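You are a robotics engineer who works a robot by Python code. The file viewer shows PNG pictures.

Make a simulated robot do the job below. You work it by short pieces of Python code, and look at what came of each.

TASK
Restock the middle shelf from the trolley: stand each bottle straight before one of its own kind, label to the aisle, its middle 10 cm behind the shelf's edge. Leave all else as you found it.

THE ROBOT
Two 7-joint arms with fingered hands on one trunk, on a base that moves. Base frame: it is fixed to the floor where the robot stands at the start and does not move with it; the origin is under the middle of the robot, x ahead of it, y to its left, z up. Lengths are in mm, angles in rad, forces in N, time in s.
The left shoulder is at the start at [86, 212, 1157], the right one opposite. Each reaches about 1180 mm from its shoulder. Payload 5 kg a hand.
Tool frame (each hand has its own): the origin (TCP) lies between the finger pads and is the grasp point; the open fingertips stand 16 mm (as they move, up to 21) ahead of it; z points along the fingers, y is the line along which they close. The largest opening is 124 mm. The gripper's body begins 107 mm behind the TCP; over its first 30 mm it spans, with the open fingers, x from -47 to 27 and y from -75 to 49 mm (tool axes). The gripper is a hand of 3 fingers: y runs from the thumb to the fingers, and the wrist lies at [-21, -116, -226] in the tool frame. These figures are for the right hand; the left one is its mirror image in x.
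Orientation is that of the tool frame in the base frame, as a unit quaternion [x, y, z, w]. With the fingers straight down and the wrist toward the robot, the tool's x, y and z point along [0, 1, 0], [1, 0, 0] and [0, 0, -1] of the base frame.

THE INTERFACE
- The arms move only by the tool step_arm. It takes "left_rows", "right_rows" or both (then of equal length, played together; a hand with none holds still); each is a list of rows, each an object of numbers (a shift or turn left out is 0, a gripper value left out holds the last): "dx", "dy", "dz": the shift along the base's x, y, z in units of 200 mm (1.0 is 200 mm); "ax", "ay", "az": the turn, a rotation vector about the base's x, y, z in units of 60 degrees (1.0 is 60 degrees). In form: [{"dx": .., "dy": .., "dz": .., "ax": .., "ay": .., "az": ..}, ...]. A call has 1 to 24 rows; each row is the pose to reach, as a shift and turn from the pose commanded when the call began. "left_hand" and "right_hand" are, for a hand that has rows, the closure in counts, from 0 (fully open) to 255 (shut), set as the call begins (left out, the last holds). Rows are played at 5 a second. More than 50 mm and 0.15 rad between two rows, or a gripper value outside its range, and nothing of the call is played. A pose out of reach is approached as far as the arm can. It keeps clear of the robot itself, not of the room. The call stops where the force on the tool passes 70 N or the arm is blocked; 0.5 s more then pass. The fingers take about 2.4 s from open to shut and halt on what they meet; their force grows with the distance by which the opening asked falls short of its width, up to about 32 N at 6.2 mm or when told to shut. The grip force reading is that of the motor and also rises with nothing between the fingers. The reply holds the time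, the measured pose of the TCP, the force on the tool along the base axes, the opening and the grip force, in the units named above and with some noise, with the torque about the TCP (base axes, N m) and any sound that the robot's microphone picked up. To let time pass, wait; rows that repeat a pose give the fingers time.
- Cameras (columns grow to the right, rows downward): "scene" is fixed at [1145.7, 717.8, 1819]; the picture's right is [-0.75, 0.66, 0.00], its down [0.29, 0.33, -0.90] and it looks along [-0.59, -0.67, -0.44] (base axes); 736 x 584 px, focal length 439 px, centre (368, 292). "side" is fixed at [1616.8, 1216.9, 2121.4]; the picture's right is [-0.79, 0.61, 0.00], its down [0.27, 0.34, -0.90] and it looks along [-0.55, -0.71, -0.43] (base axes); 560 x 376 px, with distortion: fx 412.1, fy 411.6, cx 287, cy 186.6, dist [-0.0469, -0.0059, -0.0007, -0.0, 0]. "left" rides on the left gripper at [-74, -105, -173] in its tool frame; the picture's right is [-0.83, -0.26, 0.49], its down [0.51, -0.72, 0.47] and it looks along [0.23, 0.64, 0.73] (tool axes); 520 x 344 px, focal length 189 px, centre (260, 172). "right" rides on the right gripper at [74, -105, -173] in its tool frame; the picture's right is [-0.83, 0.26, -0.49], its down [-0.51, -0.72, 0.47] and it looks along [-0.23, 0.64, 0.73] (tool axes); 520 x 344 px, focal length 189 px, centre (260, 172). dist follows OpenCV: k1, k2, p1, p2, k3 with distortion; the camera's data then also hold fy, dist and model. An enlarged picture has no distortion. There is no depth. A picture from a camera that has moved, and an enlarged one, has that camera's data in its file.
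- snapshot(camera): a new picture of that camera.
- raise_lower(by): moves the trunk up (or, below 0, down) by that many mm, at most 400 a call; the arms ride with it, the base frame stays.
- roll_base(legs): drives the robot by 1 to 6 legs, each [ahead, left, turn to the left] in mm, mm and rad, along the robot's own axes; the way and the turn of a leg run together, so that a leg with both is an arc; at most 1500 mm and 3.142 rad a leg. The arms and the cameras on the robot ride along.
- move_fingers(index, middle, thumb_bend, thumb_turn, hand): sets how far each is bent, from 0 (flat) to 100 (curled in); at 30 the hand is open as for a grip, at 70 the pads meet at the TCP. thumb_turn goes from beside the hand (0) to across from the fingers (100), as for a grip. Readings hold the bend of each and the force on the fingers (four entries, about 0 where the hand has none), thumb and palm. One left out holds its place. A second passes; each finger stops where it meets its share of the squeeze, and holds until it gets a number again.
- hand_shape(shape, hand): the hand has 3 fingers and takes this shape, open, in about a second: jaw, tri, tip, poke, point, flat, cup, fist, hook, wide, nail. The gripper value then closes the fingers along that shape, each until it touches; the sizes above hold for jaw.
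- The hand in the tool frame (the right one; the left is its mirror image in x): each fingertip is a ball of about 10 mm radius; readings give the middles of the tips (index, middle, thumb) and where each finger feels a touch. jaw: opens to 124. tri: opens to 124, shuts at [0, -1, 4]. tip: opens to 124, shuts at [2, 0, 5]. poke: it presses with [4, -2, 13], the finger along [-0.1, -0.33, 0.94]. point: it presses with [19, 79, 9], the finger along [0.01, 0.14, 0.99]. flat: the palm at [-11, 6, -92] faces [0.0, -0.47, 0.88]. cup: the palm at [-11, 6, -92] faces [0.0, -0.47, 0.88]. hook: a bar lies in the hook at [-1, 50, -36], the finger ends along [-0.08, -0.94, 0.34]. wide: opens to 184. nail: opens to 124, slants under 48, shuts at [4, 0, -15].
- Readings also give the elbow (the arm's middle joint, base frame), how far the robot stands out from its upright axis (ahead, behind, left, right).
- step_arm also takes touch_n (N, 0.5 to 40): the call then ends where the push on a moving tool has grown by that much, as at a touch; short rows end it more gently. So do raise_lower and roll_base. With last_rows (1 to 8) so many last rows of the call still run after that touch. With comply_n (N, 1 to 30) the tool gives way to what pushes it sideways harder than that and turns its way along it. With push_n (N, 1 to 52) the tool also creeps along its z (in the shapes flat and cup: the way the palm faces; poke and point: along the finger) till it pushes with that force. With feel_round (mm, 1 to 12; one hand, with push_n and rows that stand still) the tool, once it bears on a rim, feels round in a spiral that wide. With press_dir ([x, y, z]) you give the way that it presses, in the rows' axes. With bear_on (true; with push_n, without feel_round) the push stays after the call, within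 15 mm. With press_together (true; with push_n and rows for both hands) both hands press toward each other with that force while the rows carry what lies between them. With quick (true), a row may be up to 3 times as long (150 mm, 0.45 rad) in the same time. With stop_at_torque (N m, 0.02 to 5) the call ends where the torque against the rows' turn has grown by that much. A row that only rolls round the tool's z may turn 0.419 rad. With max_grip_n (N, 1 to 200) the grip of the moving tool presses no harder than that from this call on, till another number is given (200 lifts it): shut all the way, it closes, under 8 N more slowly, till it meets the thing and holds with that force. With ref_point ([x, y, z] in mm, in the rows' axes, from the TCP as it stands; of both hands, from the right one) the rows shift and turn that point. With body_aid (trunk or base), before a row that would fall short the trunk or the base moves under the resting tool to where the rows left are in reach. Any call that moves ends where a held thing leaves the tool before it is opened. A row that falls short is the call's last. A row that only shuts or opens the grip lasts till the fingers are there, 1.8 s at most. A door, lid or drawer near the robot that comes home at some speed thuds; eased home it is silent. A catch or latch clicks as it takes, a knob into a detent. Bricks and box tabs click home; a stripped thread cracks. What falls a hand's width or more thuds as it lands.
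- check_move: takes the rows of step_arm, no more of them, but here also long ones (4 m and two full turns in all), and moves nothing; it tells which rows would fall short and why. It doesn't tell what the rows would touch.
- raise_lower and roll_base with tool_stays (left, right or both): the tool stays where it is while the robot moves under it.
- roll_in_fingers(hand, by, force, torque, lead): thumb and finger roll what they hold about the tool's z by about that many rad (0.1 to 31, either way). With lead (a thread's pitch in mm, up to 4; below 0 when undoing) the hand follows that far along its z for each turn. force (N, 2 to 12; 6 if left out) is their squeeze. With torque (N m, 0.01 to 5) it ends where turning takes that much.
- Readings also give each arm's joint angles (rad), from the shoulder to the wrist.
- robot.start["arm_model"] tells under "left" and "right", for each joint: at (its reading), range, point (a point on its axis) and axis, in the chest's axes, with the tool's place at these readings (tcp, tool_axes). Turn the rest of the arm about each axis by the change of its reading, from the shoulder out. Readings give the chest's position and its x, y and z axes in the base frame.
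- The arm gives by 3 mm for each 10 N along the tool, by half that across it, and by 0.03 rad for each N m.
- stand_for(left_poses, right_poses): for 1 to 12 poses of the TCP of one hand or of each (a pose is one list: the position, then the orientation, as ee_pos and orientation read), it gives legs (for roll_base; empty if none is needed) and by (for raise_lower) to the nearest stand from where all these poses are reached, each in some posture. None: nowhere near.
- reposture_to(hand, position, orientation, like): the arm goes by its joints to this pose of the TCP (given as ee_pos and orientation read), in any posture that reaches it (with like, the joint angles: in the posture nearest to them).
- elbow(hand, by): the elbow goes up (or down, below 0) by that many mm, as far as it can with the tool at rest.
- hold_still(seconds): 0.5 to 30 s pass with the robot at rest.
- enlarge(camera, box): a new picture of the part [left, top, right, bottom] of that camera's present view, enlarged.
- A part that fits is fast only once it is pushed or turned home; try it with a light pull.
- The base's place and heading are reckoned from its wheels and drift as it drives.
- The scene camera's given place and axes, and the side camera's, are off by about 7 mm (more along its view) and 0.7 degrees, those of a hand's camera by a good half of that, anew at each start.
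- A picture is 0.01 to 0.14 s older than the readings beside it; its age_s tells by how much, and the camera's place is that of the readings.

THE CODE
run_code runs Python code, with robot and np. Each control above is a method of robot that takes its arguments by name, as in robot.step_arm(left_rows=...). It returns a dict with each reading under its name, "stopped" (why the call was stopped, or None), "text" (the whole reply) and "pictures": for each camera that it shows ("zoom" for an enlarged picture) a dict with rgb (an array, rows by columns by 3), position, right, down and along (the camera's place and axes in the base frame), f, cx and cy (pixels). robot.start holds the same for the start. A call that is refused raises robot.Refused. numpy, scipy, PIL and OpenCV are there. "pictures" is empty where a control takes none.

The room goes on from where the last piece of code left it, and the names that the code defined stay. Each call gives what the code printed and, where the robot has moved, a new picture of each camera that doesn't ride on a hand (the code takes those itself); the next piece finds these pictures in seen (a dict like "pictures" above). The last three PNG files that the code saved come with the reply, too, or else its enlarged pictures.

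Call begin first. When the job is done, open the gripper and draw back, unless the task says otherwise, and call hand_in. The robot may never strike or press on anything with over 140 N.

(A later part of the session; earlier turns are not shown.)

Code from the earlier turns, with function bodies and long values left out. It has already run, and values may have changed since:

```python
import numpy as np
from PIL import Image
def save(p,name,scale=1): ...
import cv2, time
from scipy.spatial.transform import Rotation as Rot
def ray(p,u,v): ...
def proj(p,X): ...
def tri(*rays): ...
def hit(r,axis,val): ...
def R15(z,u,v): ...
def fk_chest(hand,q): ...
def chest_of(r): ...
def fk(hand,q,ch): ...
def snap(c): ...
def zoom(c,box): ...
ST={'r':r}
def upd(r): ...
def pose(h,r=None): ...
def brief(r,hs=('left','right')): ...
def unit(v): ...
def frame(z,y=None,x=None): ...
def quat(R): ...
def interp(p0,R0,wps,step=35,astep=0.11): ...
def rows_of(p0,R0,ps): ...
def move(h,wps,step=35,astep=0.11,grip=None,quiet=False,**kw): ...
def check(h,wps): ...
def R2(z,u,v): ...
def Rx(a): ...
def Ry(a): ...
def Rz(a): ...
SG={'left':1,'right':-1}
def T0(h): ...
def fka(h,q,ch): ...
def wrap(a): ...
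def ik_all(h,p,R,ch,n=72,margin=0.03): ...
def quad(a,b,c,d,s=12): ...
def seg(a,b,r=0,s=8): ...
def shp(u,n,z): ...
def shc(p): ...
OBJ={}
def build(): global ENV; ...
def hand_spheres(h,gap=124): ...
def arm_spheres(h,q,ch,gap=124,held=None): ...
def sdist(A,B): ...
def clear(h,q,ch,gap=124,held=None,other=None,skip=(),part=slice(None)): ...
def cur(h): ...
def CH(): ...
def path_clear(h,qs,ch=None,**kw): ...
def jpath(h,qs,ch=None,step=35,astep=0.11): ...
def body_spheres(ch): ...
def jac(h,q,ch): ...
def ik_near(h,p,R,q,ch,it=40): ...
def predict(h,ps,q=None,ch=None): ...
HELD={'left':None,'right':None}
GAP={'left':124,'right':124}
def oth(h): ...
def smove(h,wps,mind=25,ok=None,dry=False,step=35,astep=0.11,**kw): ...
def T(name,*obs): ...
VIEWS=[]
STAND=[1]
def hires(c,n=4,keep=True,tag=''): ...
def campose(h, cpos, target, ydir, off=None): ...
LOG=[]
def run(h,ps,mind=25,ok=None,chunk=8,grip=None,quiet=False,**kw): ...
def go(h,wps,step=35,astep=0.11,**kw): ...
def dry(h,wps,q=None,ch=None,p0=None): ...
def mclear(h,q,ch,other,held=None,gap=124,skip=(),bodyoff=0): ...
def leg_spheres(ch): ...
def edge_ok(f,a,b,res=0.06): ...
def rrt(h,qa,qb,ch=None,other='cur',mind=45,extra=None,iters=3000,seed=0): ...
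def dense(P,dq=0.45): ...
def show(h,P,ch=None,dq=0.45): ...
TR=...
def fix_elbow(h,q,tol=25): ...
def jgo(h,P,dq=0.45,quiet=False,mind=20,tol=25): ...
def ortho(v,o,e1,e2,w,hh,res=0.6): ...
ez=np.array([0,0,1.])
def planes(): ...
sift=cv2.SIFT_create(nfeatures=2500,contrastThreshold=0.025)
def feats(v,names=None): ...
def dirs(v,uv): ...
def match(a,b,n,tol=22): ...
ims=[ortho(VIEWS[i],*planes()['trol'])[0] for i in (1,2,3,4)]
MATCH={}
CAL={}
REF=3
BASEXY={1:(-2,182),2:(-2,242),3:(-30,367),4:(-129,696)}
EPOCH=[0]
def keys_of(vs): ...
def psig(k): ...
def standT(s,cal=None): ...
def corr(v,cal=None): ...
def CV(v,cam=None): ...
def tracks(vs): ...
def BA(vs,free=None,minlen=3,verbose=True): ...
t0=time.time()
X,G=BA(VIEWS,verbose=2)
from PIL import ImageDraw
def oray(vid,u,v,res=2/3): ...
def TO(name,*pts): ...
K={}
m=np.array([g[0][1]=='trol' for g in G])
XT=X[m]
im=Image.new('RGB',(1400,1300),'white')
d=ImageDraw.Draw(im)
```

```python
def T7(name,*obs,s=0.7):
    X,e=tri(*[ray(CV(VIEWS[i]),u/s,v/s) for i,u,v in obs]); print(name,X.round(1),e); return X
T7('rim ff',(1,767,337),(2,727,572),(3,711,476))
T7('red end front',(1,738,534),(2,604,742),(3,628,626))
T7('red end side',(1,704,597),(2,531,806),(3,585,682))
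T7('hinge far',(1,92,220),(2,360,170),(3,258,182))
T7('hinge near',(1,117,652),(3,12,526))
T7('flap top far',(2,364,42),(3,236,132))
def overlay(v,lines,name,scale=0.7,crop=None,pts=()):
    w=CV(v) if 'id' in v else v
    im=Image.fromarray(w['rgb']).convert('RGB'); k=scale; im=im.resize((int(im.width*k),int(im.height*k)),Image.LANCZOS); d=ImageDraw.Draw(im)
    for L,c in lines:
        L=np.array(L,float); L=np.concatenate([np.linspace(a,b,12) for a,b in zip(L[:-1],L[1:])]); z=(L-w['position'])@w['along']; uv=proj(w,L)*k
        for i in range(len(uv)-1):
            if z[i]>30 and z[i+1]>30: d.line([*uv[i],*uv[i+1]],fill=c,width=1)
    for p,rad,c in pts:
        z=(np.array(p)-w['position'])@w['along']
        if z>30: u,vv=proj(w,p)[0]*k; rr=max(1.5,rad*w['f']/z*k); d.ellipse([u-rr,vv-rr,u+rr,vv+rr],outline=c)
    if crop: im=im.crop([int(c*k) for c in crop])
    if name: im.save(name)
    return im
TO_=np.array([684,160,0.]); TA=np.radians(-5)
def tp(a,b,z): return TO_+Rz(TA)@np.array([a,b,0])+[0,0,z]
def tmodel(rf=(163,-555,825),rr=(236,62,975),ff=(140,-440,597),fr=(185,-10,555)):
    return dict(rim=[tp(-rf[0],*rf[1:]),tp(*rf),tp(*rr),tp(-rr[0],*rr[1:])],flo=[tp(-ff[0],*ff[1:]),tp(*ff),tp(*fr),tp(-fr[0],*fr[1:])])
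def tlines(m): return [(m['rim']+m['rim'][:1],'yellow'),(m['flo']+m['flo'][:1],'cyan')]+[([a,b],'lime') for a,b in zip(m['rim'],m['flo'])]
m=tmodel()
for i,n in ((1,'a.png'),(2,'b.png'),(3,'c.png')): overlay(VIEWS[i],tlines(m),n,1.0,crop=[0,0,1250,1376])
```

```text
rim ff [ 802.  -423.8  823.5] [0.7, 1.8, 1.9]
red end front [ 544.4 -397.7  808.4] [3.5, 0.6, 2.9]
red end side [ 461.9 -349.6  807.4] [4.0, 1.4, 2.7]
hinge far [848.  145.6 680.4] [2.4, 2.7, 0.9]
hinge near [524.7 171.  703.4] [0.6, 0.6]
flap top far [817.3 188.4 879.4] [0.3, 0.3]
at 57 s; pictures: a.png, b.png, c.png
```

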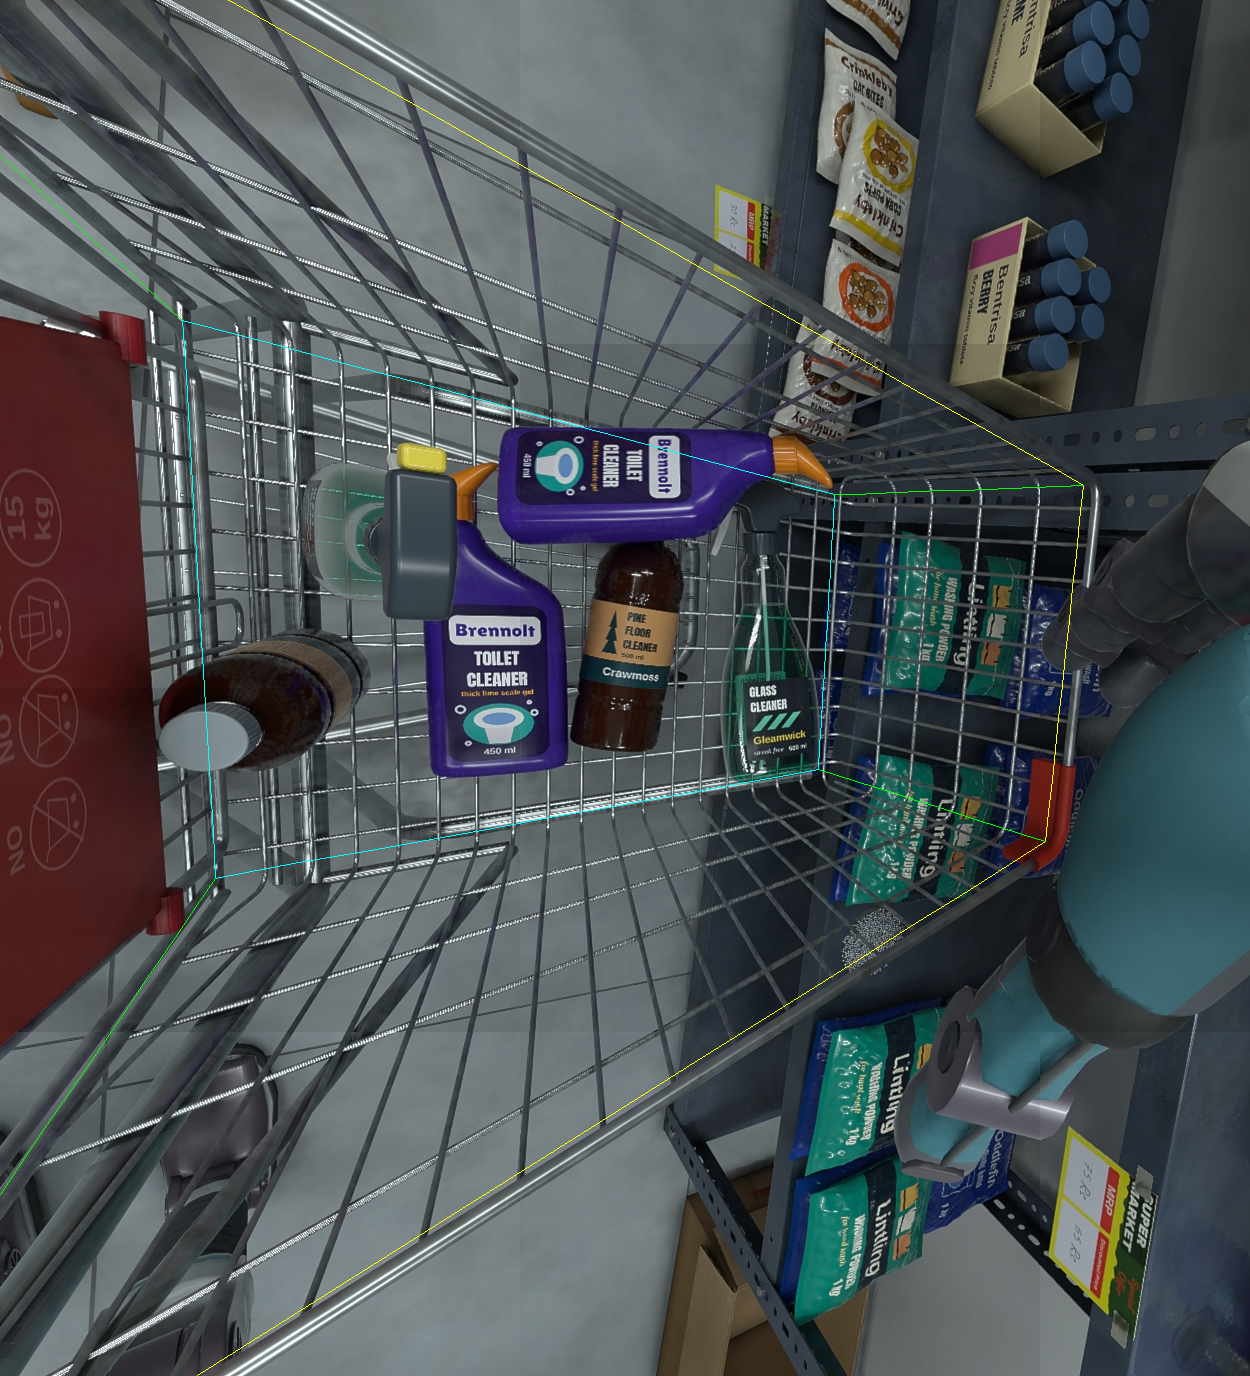

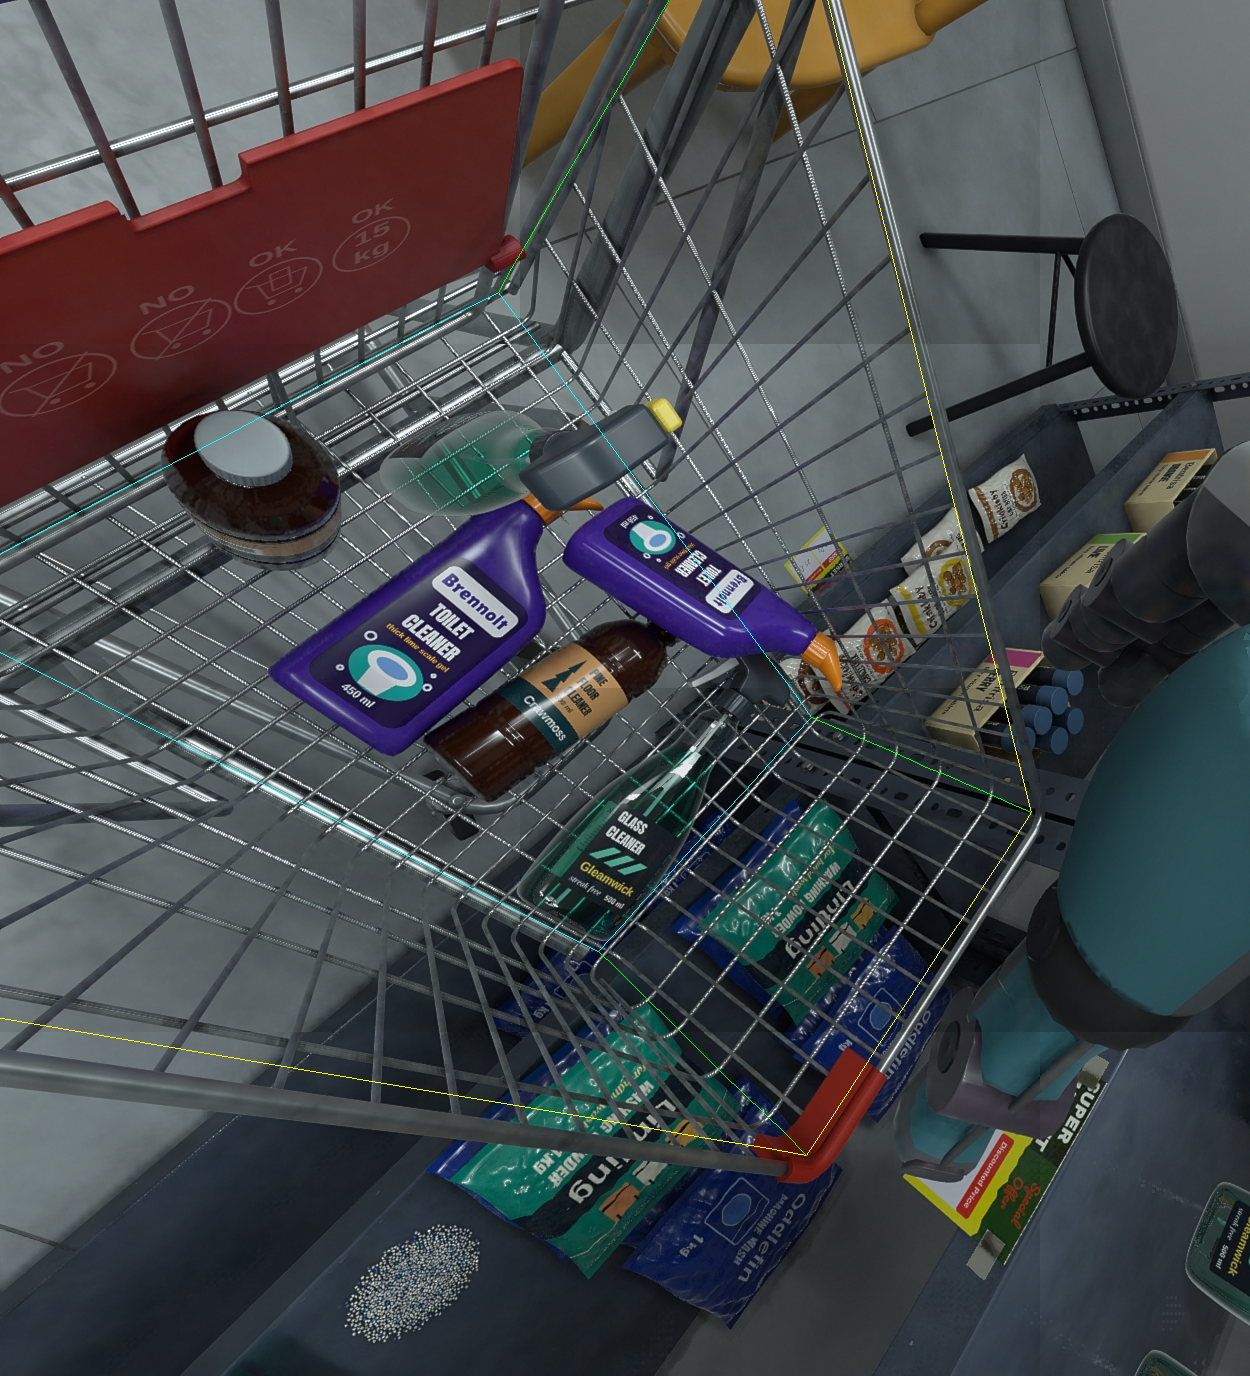

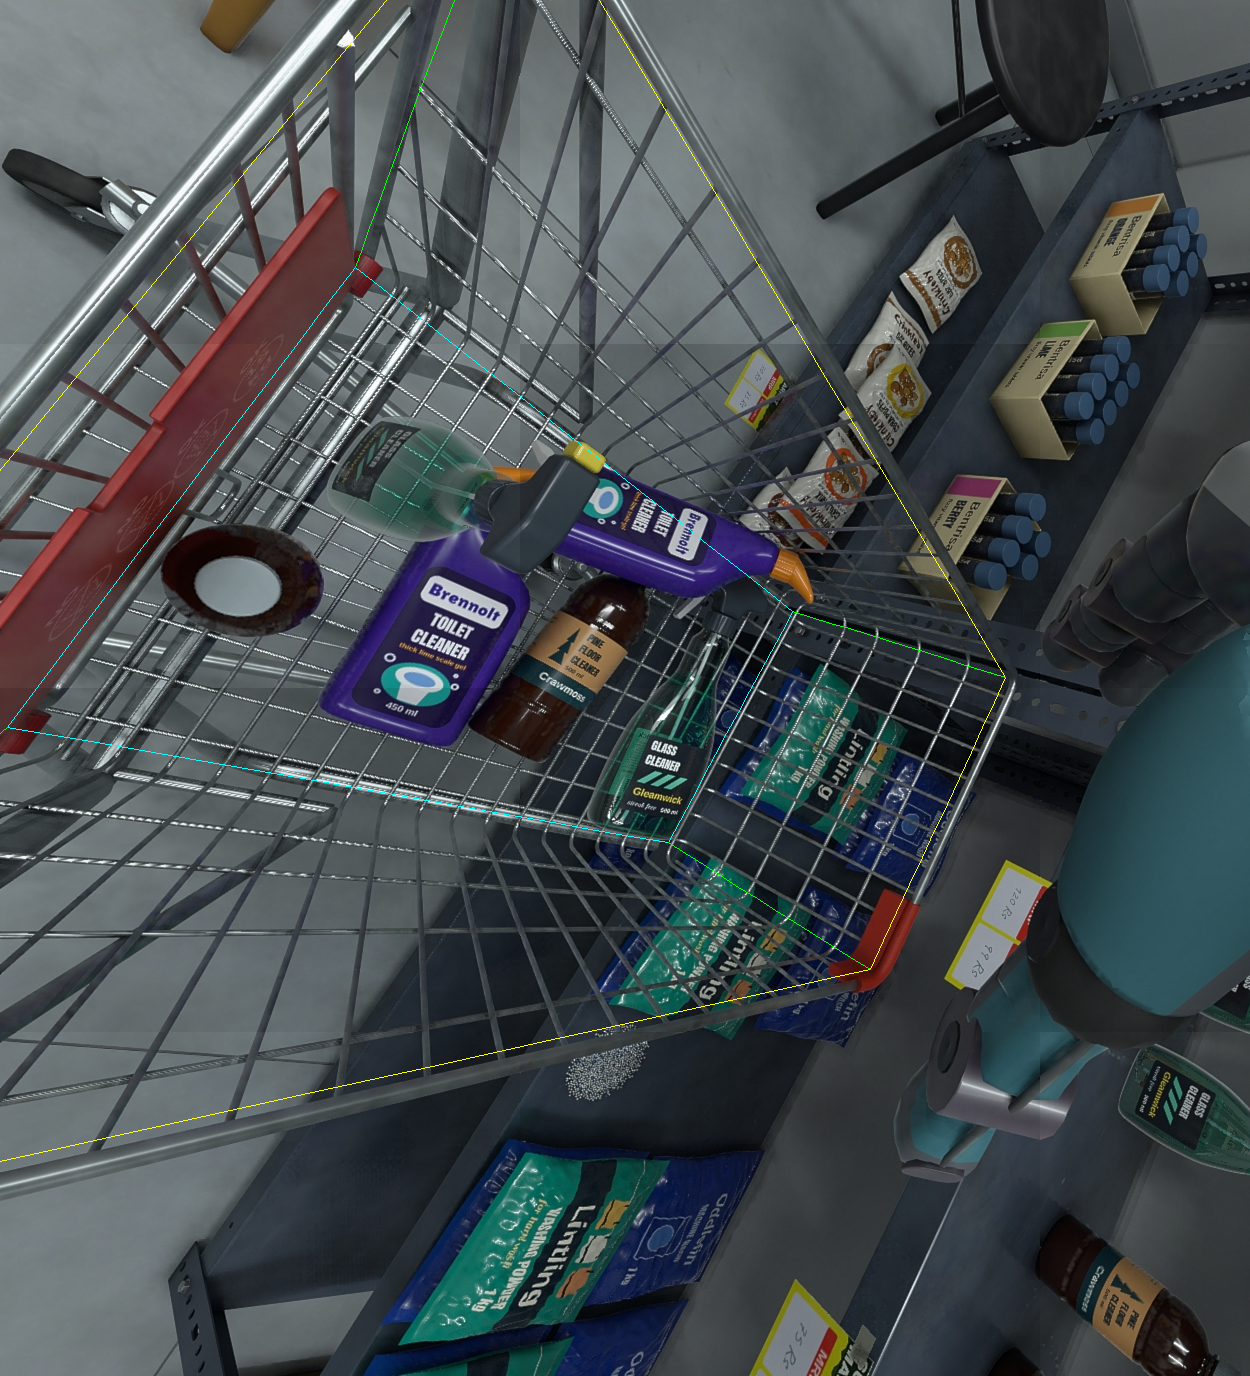

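```python
m=tmodel(rf=(168,-562,825),rr=(242,68,975),ff=(150,-450,597),fr=(195,-10,555)); TR.update(m); TR['handle']=[[430,330,1046],[965,283,1046]]
OBJ['chassis']=np.concatenate([seg(tp(s*270,130,100),tp(s*150,-430,130),25,15) for s in (-1,1)]+[seg(tp(s*270,130,100),tp(s*200,-60,550),18,15) for s in (-1,1)])
build()
def chest_at(x,y,th,z):
    pit=np.radians(np.interp(z,[1000,1167,1310,1381],[46,32.6,20.8,15])); off=np.interp(z,[1000,1167,1310,1381],[105,69.5,35,18])
    return np.array([x,y,0])+Rz(th)@np.array([off,0,z]),Rz(th)@Ry(pit)
def armclear(h,q,ch,n=15):
    A,k=arm_spheres(h,q,ch); A=A[:n]
    m=min((t.query(A[:,:3],distance_upper_bound=300)[0]-A[:,3]).min() for t in ENV.values())
    return min(m,sdist(A[4:],np.vstack([body_spheres(ch),leg_spheres(ch)])).min())
def best_ik(h,p,R,ch,n=24,margin=0.2,nsph=14,wrist=None):
    b=(-999,None)
    for q in ik_all(h,p,R,ch,n,margin):
        if q[1]>1.9: continue
        if wrist is not None and np.sign(q[5])!=wrist: continue
        c=armclear(h,q,ch,nsph)
        if c>b[0]: b=(c,q)
    return b
def bodyclear(ch):
    A=np.vstack([body_spheres(ch),leg_spheres(ch),[[*(ch[0]+ch[1]@[20,s*230,0]),100] for s in (-1,1)]])
    return min((t.query(A[:,:3])[0]-A[:,3]).min() for n,t in ENV.items() if n!='floor')
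def upframe(h,up,z,camup=True): return frame(z,x=np.array(up,float)*(-SG[h])*(1 if camup else -1))
nin=shp(0,-1,0)-shp(0,0,0); eu=shp(1,0,0)-shp(0,0,0)
def ops(h):
    o={}
    o['A']=([641,135,745],frame([0.15,0.05,-1],y=[1,0,0]))
    o['B']=([740,50,808],frame([0,0,-1],y=[0,1 if h=='right' else -1,0]))
    o['E']=([600,-205,612],upframe(h,[1,0,0],[0,0,-1],h=='right'))
    o['C']=([640,0,594],upframe(h,[1,0,0],[0,0,-1]))
    o['D']=([655,-87,610],upframe(h,[1,0,0],[0,0,-1]))
    o['F']=([700,-80,600],upframe(h,[0,-1,0],[0,0,-1]))
    for n,u in (('s1',0),('b1',-340),('p2',-820)): o[n]=(shp(u,-100,1095),upframe(h,ez,nin))
    return o
t0=time.time(); res=[]
for x in (-50,50,150):
  for y in (50,200,350):
    for th in (0,-0.45,-0.9):
      for z in (1167,1310):
        ch=chest_at(x,y,th,z); bc=bodyclear(ch)
        if bc<40: continue
        row={h:[int(best_ik(h,np.array(p,float),R,ch,n=18)[0]) for p,R in ops(h).values()] for h in SG}
        res.append((x,y,th,z,int(bc),row))
        print(x,y,th,z,int(bc),'L',' '.join('%4d'%v if v>-999 else '   .' for v in row['left']),' R',' '.join('%4d'%v if v>-999 else '   .' for v in row['right']))
print(time.time()-t0)
```

```text
-50 50 0 1167 117 L  -41  -29   10   20   -9   -6  147    .   64  R   15   33   16   49   32   37  -47    .    .
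-50 50 0 1310 56 L  -34    0   13    0    .   -5  107   93   22  R    9   64   17   17   40    .   52    .    .
-50 50 -0.45 1167 91 L    .  -30  -15   -8   49  -32  153  135    8  R    1  109    3    .   -6    .    .    .    .
-50 50 -0.9 1167 96 L    .   83  -31  -23   34  -43   -2    .    .  R    .    .    .    .    .    .    .    .    .
-50 50 -0.9 1310 56 L   -6   83   95   90  103   67  153    .    .  R    .    .    .    .    .    .    .    .    .
-50 200 0 1167 237 L  -39  -16  -46    .    .  -55    .    .    .  R    4   83  -29   25   36   44  126   69    .
-50 200 0 1310 199 L  -45  -17    .    .    .    .    .    .    .  R    9  113    7   15   34    .  123  102    .
-50 200 -0.45 1167 201 L  -37  -39  -51  -42   62  -40  129  142    .  R    3  148  -25   -4   12    .    .   80    .
-50 200 -0.45 1310 173 L  -41   -7   14   30   11   -5  152  144    .  R   -1  169  -20  -33  -12    .    .    .    .
-50 200 -0.9 1167 165 L    .   78  -52  -56   81  -42  132  141    .  R    .    .  -62    .    .    .    .    .    .
-50 200 -0.9 1310 204 L  -43   78   65   72   86   50  153  138    .  R    .    .    .    .    .    .    .    .    .
-50 350 0 1167 279 L  -27  -36    .    .    .    .    .    .    .  R  -11  159  -30    9   23   48  127  153    .
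-50 350 0 1310 279 L  -37  -30    .    .    .    .    .    .    .  R    8  174   -4    3   20    .  121  153    .
-50 350 -0.45 1167 262 L  -34  -34  -25  -25    .  -33    .    .    .  R    3  169  -35  -14  -26    .    .   89    .
-50 350 -0.45 1310 287 L  -40  -20    .    .    .  -31    .    .    .  R   -1  142  -30  -41  -22    .    .  114    .
-50 350 -0.9 1167 176 L  -42   66  -15   -9   11  -26  119  143    .  R   -7    .  -48    .    .    .    .    .    .
-50 350 -0.9 1310 262 L  -39   69   22   32    .   11  152  147    .  R   -8    .    .    .    .    .    .    .  106
50 50 0 1167 127 L    .  -30    1    8   66  -13  -38    .   98  R   23   33    9   84   21   23  -60    .    .
50 50 0 1310 70 L  -41  -10   -3   12   16  -26   86   71   68  R   17   22   38   60   77   39    .    .    .
50 50 -0.45 1167 106 L    .  -40  -29  -20   38  -46  152  -20   17  R    9   59   27   13   57   33    .    .    .
50 50 -0.45 1310 55 L  -44  -27   33   42  102   14  153  127   -1  R    5   81    8  -59   30    .    .    .    .
50 50 -0.9 1167 110 L    .   87  -43  -36   18  -42  150    .    .  R    .    .    .    .    .    .    .    .    .
50 50 -0.9 1310 71 L    .   87   96  105  125   75  150   75    .  R    .    .  -57    .    .    .    .    .    .
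50 200 0 1167 185 L  -34  -18  -45  -52    .  -39    .    .   66  R    .   64  -26   61   68   31  123    .    .
50 200 0 1310 185 L  -41  -23  -79    .    .  -44    .    .   10  R   15   49   25   52   66   45  124   31    .
50 200 -0.45 1167 123 L    .  -34  -50  -52   43  -42  124    .    .  R    9   91   -8   34   48   43    .   78    .
50 200 -0.45 1310 150 L  -39  -10    5   15   80  -11  153    5    .  R    3  121   -2    5   21    .    .   89    .
50 200 -0.9 1167 77 L    .   83  -41   39   68  -53   95  127    .  R  -19    .  -18    .    .    .    .    .    .
50 200 -0.9 1310 143 L  -40   83   66   73  117   51  152  132    .  R  -19    .  -29    .    .    .    .    .    .
50 350 0 1167 182 L  -37  -27    .    .    .    .    .    .    .  R    .  117  -19   40    6   43  131  151    .
50 350 0 1310 182 L  -39  -11    .    .    .    .    .    .    .  R   -3  121   11   35   48   50  129  151    .
50 350 -0.45 1167 183 L  -31  -30  -19  -19    .  -26    .    .    .  R   -6  150  -20  -13   -1   50  -37   87    .
50 350 -0.45 1310 204 L  -35  -22  -23  -21    .  -40    .    .    .  R    2  168  -14   -9    7    .  121  102    .
50 350 -0.9 1167 92 L    .  -29  -16   -9   -1  -28   80  116    .  R   -3    .  -28  -51  -16    .    .   82    .
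50 350 -0.9 1310 167 L  -35  -34   26   31   73   15  153  143    .  R   -6    .  -39  -65  -54    .    .  109    .
150 50 0 1167 77 L    .  -28   -3    4   61  -20    .    .  120  R    .   28   -4   76   13   10  -68    .    .
150 50 0 1310 78 L  -42  -15  -19   -6   64  -40  -18   16  113  R   25   25   49   86   93   17  -39    .    .
150 50 -0.45 1167 65 L    .  -36  -37  -18   29  -41  129    .    .  R   18   65   37    .   61   22    .    .    .
150 50 -0.45 1310 65 L    .  -33   26   38  101    6  149   53    .  R   12   63   24   16   60   40    .    .    .
150 50 -0.9 1167 81 L    .    .  -43  -25    8    .    .    .    .  R    .    .    .    .    .    .    .    .    .
150 50 -0.9 1310 81 L    .   88   97  112  105   78  143   -7    .  R  -31    .   -2    .    .    .    .  -33    .
150 200 0 1167 89 L    .  -20  -47    .    .  -45    .    .    .  R    .   43  -34   89   62   20  -13    .    .
150 200 0 1310 89 L  -38  -28  -40    .    .  -48    .    .    .  R   21   30   41   84   91   36  116    .    .
150 200 -0.45 1167 40 L    .  -32   25   22   24  -48   55    .    .  R    .   36   -6   72   81   32    .    .    .
150 200 -0.45 1310 55 L  -35  -12    3   13   73  -13  152    .    .  R    8   74   12   40   50   46    .   33    .
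150 200 -0.9 1310 43 L    .  -28   73   83  121   59  148   79    .  R   -2  108  -16  -50  -26    .    .   60    .
150 350 0 1167 87 L  -62   -5    .    .    .    .    .    .    .  R    .   40   -9   20   25   36  128  146   50
150 350 0 1310 87 L  -35   -9    .    .    .    .    .    .    .  R   -1   93   23   64   72   46  128  146   -7
150 350 -0.45 1167 113 L  -22  -31  -13  -14  -59  -21    .    .    .  R    .   96   -7   14   22   44  -47   85    .
150 350 -0.45 1310 118 L  -36  -23  -26  -16    .  -40    .    .    .  R    4  137   -1   19   31   48   19  104    .
150 350 -0.9 1310 76 L  -40  -30   33   39   77   22  153   58    .  R   -4  171  -27  -24   -8    .    .  107  123
10.207951307296753
at 57 s; pictures: none, as the robot has not moved
```

```python
def handclear(h,p,R,gap,skip=()):
    H=hand_spheres(h,gap); A=H[:,:3]@R.T+p
    return min((t.query(A)[0]-H[:,3]).min() for n,t in ENV.items() if n not in skip)
pA=np.array([641,135,745.]); CA={}
for h in SG:
    L=[]
    for yaw in np.radians(np.arange(0,360,15)):
        for tx in (-0.4,-0.2,0,0.2,0.4):
            for ty in (0,0.2,0.4,0.6):
                R=frame([tx,ty,-1],y=[np.cos(yaw),np.sin(yaw),0]); H=hand_spheres(h,60); A=H[:,:3]@R.T+pA; d=ENV['trolley'].query(A)[0]-H[:,3]
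                if d[8:].min()>12 and d[:8].min()>30: L.append((round(np.degrees(yaw)),tx,ty,round(d[8:].min()),round(d[:8].min())))
    CA[h]=L; print(h,len(L),[l for l in L if l[2]<=0.2 and abs(l[1])<=0.2])
t0=time.time()
for x in (0,100):
  for y in (120,220,320):
    for th in (-0.9,-1.15,-1.4):
      for z in (1240,1340):
        ch=chest_at(x,y,th,z); bc=bodyclear(ch)
        if bc<40: continue
        o=ops('left'); o['A']=(pA,frame([0,0.3,-1],y=[1,0,0])); o['A2']=(pA,frame([0,0.3,-1],y=[-1,0,0])); o['Cd']=([640,0,594],upframe('left',[1,0,0],[0,0,-1],False))
        row=[int(best_ik('left',np.array(p,float),R,ch,n=24)[0]) for p,R in o.values()]
        o=ops('right'); rr=[int(best_ik('right',np.array(o[n][0],float),o[n][1],ch,n=24)[0]) for n in ('s1','b1','p2')]
        print(x,y,th,z,int(bc),'L',' '.join('%4d'%v if v>-999 else '   .' for v in row),'R',rr)
```

```text
left 94 [(0, -0.2, 0.2, 20, 41), (15, -0.2, 0.2, 12, 36), (135, -0.2, 0.2, 12, 40), (150, -0.2, 0.2, 20, 46), (150, 0, 0.2, 18, 47), (150, 0.2, 0.2, 17, 46), (165, 0, 0.2, 27, 42), (165, 0.2, 0.2, 24, 51), (345, -0.2, 0.2, 30, 39)]
right 89 [(0, -0.2, 0.2, 26, 37), (15, -0.2, 0.2, 18, 44), (30, 0, 0.2, 13, 34), (150, -0.2, 0.2, 14, 37), (150, 0, 0.2, 13, 38), (165, -0.2, 0.2, 22, 41), (165, 0, 0.2, 20, 43), (165, 0.2, 0.2, 18, 43), (180, -0.2, 0.2, 32, 32), (180, 0, 0.2, 29, 46), (180, 0.2, 0.2, 26, 48)]
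0 120 -0.9 1240 132 L    .   84  -13   77  119  -31  152   81    .  128   21 R [-999, -999, -999]
0 120 -0.9 1340 137 L   -8   83   89   97  107   72  152  128    .  130   39 R [-999, -999, -999]
0 120 -1.15 1240 163 L    .   86   32   40   97   14  151    .    .  120   20 R [-999, -999, -999]
0 120 -1.15 1340 173 L   67   86  111  106  118   78  152  122    .  126   -4 R [-999, -999, -999]
0 120 -1.4 1240 206 L    .   87  115   86  123   83  151    .    .  116   39 R [-999, -999, -999]
0 120 -1.4 1340 214 L   73   87  113  108  121   80  151    .    .  116    0 R [-999, -999, -999]
0 220 -0.9 1240 163 L  -29   80   44   49   97   29  153  137    .  133  -49 R [-999, -999, -999]
0 220 -0.9 1340 193 L  -17   79   67   74   94   53  153  137    .  137  -53 R [-999, -999, -999]
0 220 -1.15 1240 161 L    .   83   10   18  119   -6  152  130    .  130   -4 R [-999, -999, -999]
0 220 -1.15 1340 200 L    1   81  102  101  108   77  153  130    .  134   20 R [-999, -999, -999]
0 220 -1.4 1240 183 L    .   85   56   63  117   39  147   79    .  126    6 R [-999, -999, -999]
0 220 -1.4 1340 201 L   70   85  111  106  116   79  152  125    .  130   -4 R [-999, -999, 106]
0 320 -0.9 1240 173 L  -43   72   14   19   54    2  152  143    .  -30  -43 R [-999, -999, -999]
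0 320 -0.9 1340 208 L   24   73   41   47   53   29  153  143    .   23  -52 R [-999, 109, 108]
0 320 -1.15 1240 152 L  -13   78   63   67   89   51  147  137    .  137  -20 R [-999, -999, -999]
0 320 -1.15 1340 196 L   -5   76   76   80   89   64  153  140    .  133    6 R [-999, -999, 108]
0 320 -1.4 1240 154 L   61   81   32   38   91   17  150  131    .  134   -2 R [-999, -999, 100]
0 320 -1.4 1340 192 L   18   81  106   97  102   76  153  134    .  134    1 R [-999, -999, 111]
100 120 -0.9 1240 109 L    .   87  -21   80  116  -38  148   47    .  108  -49 R [-999, -999, -999]
100 120 -0.9 1340 109 L  -17   86   91  101  127   73  149  118    .    1  -51 R [-999, 38, -999]
100 120 -1.15 1240 115 L    .   88   28   41  100    9  145    .    .   86   38 R [-999, -999, -999]
100 120 -1.15 1340 115 L    .   87  125  120  125   92  147   91    .  112    5 R [-999, -999, -999]
100 120 -1.4 1240 116 L    .   88   76   90  105   58  145    .    .  106   40 R [-999, -999, -999]
100 120 -1.4 1340 116 L    .   89  127  122  122   94  146   46    .  102   -2 R [-999, -999, -999]
100 220 -0.9 1240 93 L    .  -20   45   54   94   31  138  131    .  -22  -40 R [-999, -999, -999]
100 220 -0.9 1340 94 L  -20  -18   72   80  121   57  151  131    .  -10  -48 R [-999, 80, -999]
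100 220 -1.15 1240 101 L    .   87    8   21  120   -7  148   44    .  128  -44 R [-999, 93, -999]
100 220 -1.15 1340 102 L    0   85  111  117  127   90  149  120    .  130  -49 R [-999, 98, -999]
100 220 -1.4 1240 103 L    .   88   58   71  110   44  146   48    .  110    9 R [-999, -999, -999]
100 220 -1.4 1340 103 L   17   88  125  119  129   92  147  107    .  125   -1 R [-999, -999, -999]
100 320 -0.9 1240 108 L    .  -25   17   24   53    4  123  128    .  -37  -35 R [-999, 94, -999]
100 320 -0.9 1340 112 L   30  -24   47   52  100   35  153  137    .   23  -46 R [-999, 110, -999]
100 320 -1.15 1240 88 L    .   82   70   76   85   59  120  136    .  129  -36 R [-999, 100, -999]
100 320 -1.15 1340 98 L   -2   80   85   90  119   74  152  135    .   -2  -47 R [-999, 106, 118]
100 320 -1.4 1240 90 L    .   85   35   46   94   22  126   81    .  130  -23 R [-999, -999, 110]
100 320 -1.4 1340 93 L   19   82  121  114  124   88  150  128    .  134  -38 R [-999, -999, 118]
at 57 s; pictures: none, as the robot has not moved
```

```python
for x in (20,80):
  for y in (260,340):
    for th in (-0.9,-1.1,-1.3):
      for z in (1310,1370):
        ch=chest_at(x,y,th,z); bc=bodyclear(ch)
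        o=ops('left'); o.pop('A'); o.pop('B')
        row=[int(best_ik('left',np.array(p,float),R,ch,n=24)[0]) for p,R in o.values()]
        oo=[(pA,frame([-0.2,0.25,-1],y=[1,0,0])),(pA,frame([-0.1,0.4,-1],y=[1,0.2,0])),(pA,frame([0,0.3,-1],y=[-1,0,0])),([740,50,808],frame([0,0,-1],y=[0,1,0])),([740,50,808],frame([0.3,0,-1],y=[0,1,0])),([740,50,808],frame([0,0,-1],y=[0,-1,0]))]
        rr=[int(best_ik('right',np.array(p,float),R,ch,n=24)[0]) for p,R in oo]
        print(x,y,th,z,int(bc),'L',' '.join('%4d'%v if v>-999 else '   .' for v in row),'R',rr)
```

```text
20 260 -0.9 1310 176 L   50   56   99   37  153  138    . R [51, 26, -999, -999, -999, -999]
20 260 -0.9 1370 177 L   66   73   81   52  153  139    . R [45, 29, -999, -999, -999, -999]
20 260 -1.1 1310 176 L   82   88  110   69  153  134    . R [-999, -999, -999, -999, -999, -999]
20 260 -1.1 1370 177 L   91   96   99   75  153  136    . R [-999, -999, -999, -999, -999, -999]
20 260 -1.3 1310 175 L  114  108  118   81  152  128    . R [-999, -999, -999, -999, -999, -999]
20 260 -1.3 1370 175 L  110  102  109   78  152  130    . R [-999, -999, -999, -999, -999, -999]
20 340 -0.9 1310 193 L   28   33   71   16  153  143    . R [57, 32, -999, -999, -999, -999]
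20 340 -0.9 1370 194 L   44   51    .   33  153  145    . R [51, 27, -999, -999, -999, -999]
20 340 -1.1 1310 181 L   59   63   96   48  153  140    . R [-999, 1, -999, -999, -999, -999]
20 340 -1.1 1370 182 L   69   73   71   58  153  142    . R [-999, -999, -999, -999, -999, -999]
20 340 -1.3 1310 175 L   92   95  106   78  153  137    . R [-999, -999, -999, -999, -999, -999]
20 340 -1.3 1370 175 L   95   93   93   74  153  137    . R [-999, -999, -999, -999, -999, -999]
80 260 -0.9 1310 118 L   53   59  109   39  152  134    . R [56, 41, -999, -999, 134, -999]
80 260 -0.9 1370 119 L   69   76  103   56  153  136    . R [59, 34, -999, -999, 146, -999]
80 260 -1.1 1310 117 L   86   93  123   73  151  130    . R [12, 15, -999, -999, -999, -999]
80 260 -1.1 1370 118 L   96  103  116   83  151  133    . R [9, 20, -999, -999, -999, -999]
80 260 -1.3 1310 116 L  121  116  126   89  149   83    . R [-999, -999, -999, -999, -999, -999]
80 260 -1.3 1370 116 L  118  112  122   86  150  125    . R [-999, -999, -999, -999, -999, -999]
80 340 -0.9 1310 136 L   31   36   78   19  153  140    . R [63, 38, -999, -999, 157, -999]
80 340 -0.9 1370 137 L   48   52   69   37  153  141    . R [56, 31, -999, -999, 156, -999]
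80 340 -1.1 1310 123 L   64   68  106   53  152  137    . R [30, 22, -999, -999, -999, -999]
80 340 -1.1 1370 124 L   74   78   98   64  153  139    . R [41, 17, -999, -999, -999, -999]
80 340 -1.3 1310 116 L   98  103  121   86  152  134    . R [-999, -999, -999, -999, -999, -999]
80 340 -1.3 1370 116 L  103  107  111   82  152  136    . R [-999, -999, -999, -999, -999, -999]
at 57 s; pictures: none, as the robot has not moved
```

```python
def jrun(h,P,mind=30,chunk=8,step=40,astep=0.13,tol=20,quiet=False,ok=None,**kw):
    ch=CH(); Q=jpath(h,P,ch,step,astep)[1:]; KK=[fka(h,q,ch) for q in Q]; i=0; p0,R0=pose(h); ok=ok or {}
    while i<len(Q):
        left=len(Q)-i; n=left if left<=chunk else min(chunk,(left+1)//2); c=[(k['p'],k['R']) for k in KK[i:i+n]]
        while n>0:
            qs,e=predict(h,c[:n]); pc=path_clear(h,qs,gap=GAP[h],held=HELD[h],other=oth(h))
            bad=[nm for nm,(d,_,_2) in pc.items() if d<ok.get(nm,mind)]
            dev=np.linalg.norm(fka(h,qs[-1],CH())['E']-KK[i+n-1]['E'])
            if not bad and e<0.02 and (dev<70 or n==1): break
            n-=1
        if n==0: brief(ST['r'],(h,)); raise RuntimeError('jrun refused at %d/%d: %s err %.3f'%(i,len(Q),pc,e))
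        qa=cur(h); r=upd(robot.step_arm(**{h+'_rows':rows_of(p0,R0,c[:n])},**kw)); LOG.append((h,qa,qs[-1],cur(h),CH(),c[:n])); i+=n
        if r['stopped']: brief(r,(h,)); raise RuntimeError('stopped: '+r['stopped'])
        p0,R0=c[n-1]; e=np.linalg.norm(pose(h)[0]-p0)
        if e>12: brief(r,(h,)); raise RuntimeError('OFF by %.1f'%e)
        E=np.array(r[h+'_elbow']); Et=KK[i-1]['E']; k=fka(h,cur(h),CH()); tv=unit(np.cross(k['W']-k['S'],E-k['S'])); along=(Et-E)@tv
        if np.linalg.norm(Et-E)>tol and abs(tv[2])>0.15 and along*tv[2]*(Et[2]-E[2])>0 and abs(Et[2]-E[2])>5:
            r=upd(robot.elbow(hand=h,by=float(Et[2]-E[2])))
            if r['stopped']: print('elbow:',r['stopped'])
        d=np.linalg.norm(np.array(r[h+'_elbow'])-Et)
        if not quiet: print('  %d/%d elbow %.0f->%.0f dq %.2f'%(i,len(Q),np.linalg.norm(Et-E),d,np.abs(cur(h)-Q[i-1]).max()))
        if d>110: brief(r,(h,)); raise RuntimeError('elbow deviates, wanted %s'%Q[i-1])
    if not quiet: brief(r,(h,))
    return r
q0=cur('right'); q1=np.array([0.2,0.75,-0.2,2.35,2.55,-0.6,-0.8]); QR=np.array([0.55,0.75,-0.2,2.35,1.3,-0.7,0.3])
show('right',[q0,q1,QR])
def basepath_clear(wps,z=None,n=12):
    r=ST['r']; b0=np.array(r['robot x, y, heading']); c,C=CH(); best={}; a=b0
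    for w in wps:
        w=np.array(w,float)
        for s in np.linspace(0,1,n)[1:]:
            b=a+(w-a)*s; Q=Rz(b[2]-b0[2]); ch=(Q@(c-[b0[0],b0[1],0])+[b[0],b[1],0],Q@C)
            for h in SG:
                for nm,(d,i) in clear(h,cur(h),ch,GAP[h],HELD[h]).items():
                    if nm not in('body','floor') and d<best.get(h,(1e9,))[0]: best[h]=(d,nm,i,b.round(2).tolist())
            d=bodyclear(ch)
            if d<best.get('body',(1e9,))[0]: best['body']=(round(d),b.round(2).tolist())
        a=w
    return best
r=jrun('right',[q0,q1,QR])
print(basepath_clear([(-129,696,-0.8),(70,330,-0.8)]))
```

```text
[ 0.084  0.738 -0.229  2.351  2.606 -0.231 -0.841] E [-141.  168.  948.] W [ 220.  416. 1009.] p [ 338.  630. 1080.] 159
[ 0.2   0.75 -0.2   2.35  2.55 -0.6  -0.8 ] E [-99. 163. 947.] W [ 256.  406. 1053.] p [ 278.  645. 1136.] 120
[ 0.317  0.75  -0.2    2.35   2.133 -0.633 -0.433] E [-57. 163. 946.] W [ 283.  406. 1093.] p [ 304.  658. 1121.] 101
[ 0.433  0.75  -0.2    2.35   1.717 -0.667 -0.067] E [-16. 163. 951.] W [ 305.  406. 1136.] p [ 356.  654. 1115.] 97
[ 0.55  0.75 -0.2   2.35  1.3  -0.7   0.3 ] E [ 25. 163. 960.] W [ 322.  406. 1182.] p [ 425.  633. 1132.] 111
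  8/18 elbow 20->3 dq 0.01
  10/18 elbow 36->4 dq 0.02
  12/18 elbow 56->3 dq 0.01
  14/18 elbow 53->10 dq 0.02
  18/18 elbow 35->11 dq 0.02
t 66.4 stopped None base [-129.4, 695.6, 0.0] chest [-95.0, 695.8, 1311.0] pitch 20.7
  right p [424.7, 634.1, 1133.3] q [0.39, 0.8, 0.439, -0.124] F [0.4, -0.5, 0.2] T [-0.01, 0.0, -0.01] gap 124.0 ff [0.0, 0.0, 0.0, 0.0, 0.1, 0.0]
     j [0.553, 0.77, -0.213, 2.347, 1.307, -0.681, 0.298] elbow [25.8, 157.0, 970.2]
{'left': (243, 'trolley', 0, [70.0, 330.0, -0.8]), 'right': (53, 'shelf', 7, [70.0, 330.0, -0.8]), 'body': (150, [70.0, 330.0, -0.8])}
at 66 s; pictures: scene, side
```

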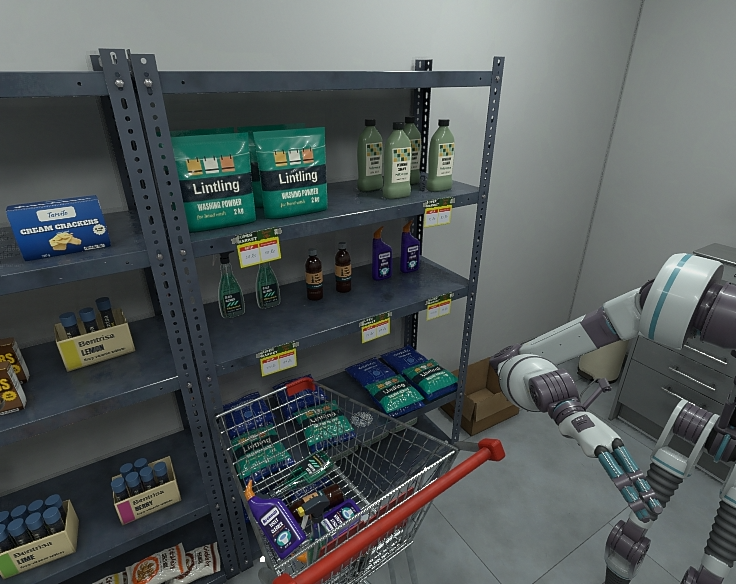

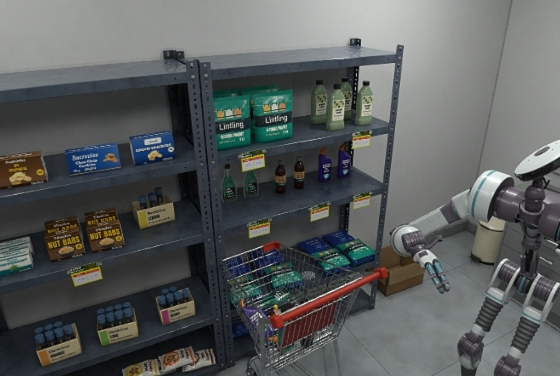

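```python
def rollto(wps,mind=40):
    bc=basepath_clear(wps); print(bc)
    if min(v[0] for v in bc.values())<mind: raise RuntimeError('drive refused')
    for w in wps:
        b=np.array(ST['r']['robot x, y, heading']); d=Rz(-b[2])@np.array([w[0]-b[0],w[1]-b[1],0]); dt=w[2]-b[2]
        leg=[0,0,float(dt)] if abs(dt)>0.05 else [float(d[0]),float(d[1]),0]
        r=upd(robot.roll_base(legs=[leg]))
        if r['stopped']: brief(r); raise RuntimeError('drive stopped')
    prev=STAND[0]; STAND[0]=max(BASEXY)+1; BASEXY[STAND[0]]=tuple(r['robot x, y, heading'][:2])
    Q,t=standT(prev); b=np.array([*BASEXY[STAND[0]],0.]); CAL[('stand',STAND[0])]=np.r_[(Q@b+t-b)[:2],np.arctan2(Q[1,0],Q[0,0])]
    print('stand',STAND[0],r['robot x, y, heading']); return r
r=rollto([(-129,696,-0.8),(75,350,-0.8)]); brief(r)
def view(c,n=4):
    v=hires(c,n); v['epoch']=EPOCH[0]; return v
v5=view('right'); v6=view('left'); save(v5,'a.png',0.5); save(v6,'b.png',0.5)
```

```text
{'left': (250, 'trolley', 0, [75.0, 350.0, -0.8]), 'right': (74, 'shelf', 7, [75.0, 350.0, -0.8]), 'body': (152, [75.0, 350.0, -0.8])}
stand 5 [81.1, 350.6, -0.79]
t 71.8 stopped None base [81.1, 350.6, -0.79] chest [105.1, 327.1, 1311.1] pitch 14.3
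  left p [928.1, 344.0, 1377.9] q [0.637, 0.703, 0.187, 0.256] F [-0.5, 0.1, 0.1] T [-0.03, 0.03, -0.03] gap 122.4 ff [0.1, 0.0, 0.1, 0.0, 0.0, 0.0]
     j [1.831, 1.562, -1.007, 2.213, 0.578, -1.628, 1.332] elbow [635.6, 765.8, 1321.5]
  right p [425.9, -86.6, 1133.6] q [0.668, 0.588, 0.453, 0.055] F [-1.4, 0.6, -0.1] T [-0.02, -0.02, -0.02] gap 124.0 ff [0.0, 0.1, 0.0, 0.0, 0.0, 0.0]
     j [0.555, 0.77, -0.215, 2.349, 1.306, -0.681, 0.3] elbow [-190.6, -139.7, 967.5]
at 72 s; pictures: scene, side, a.png, b.png
```

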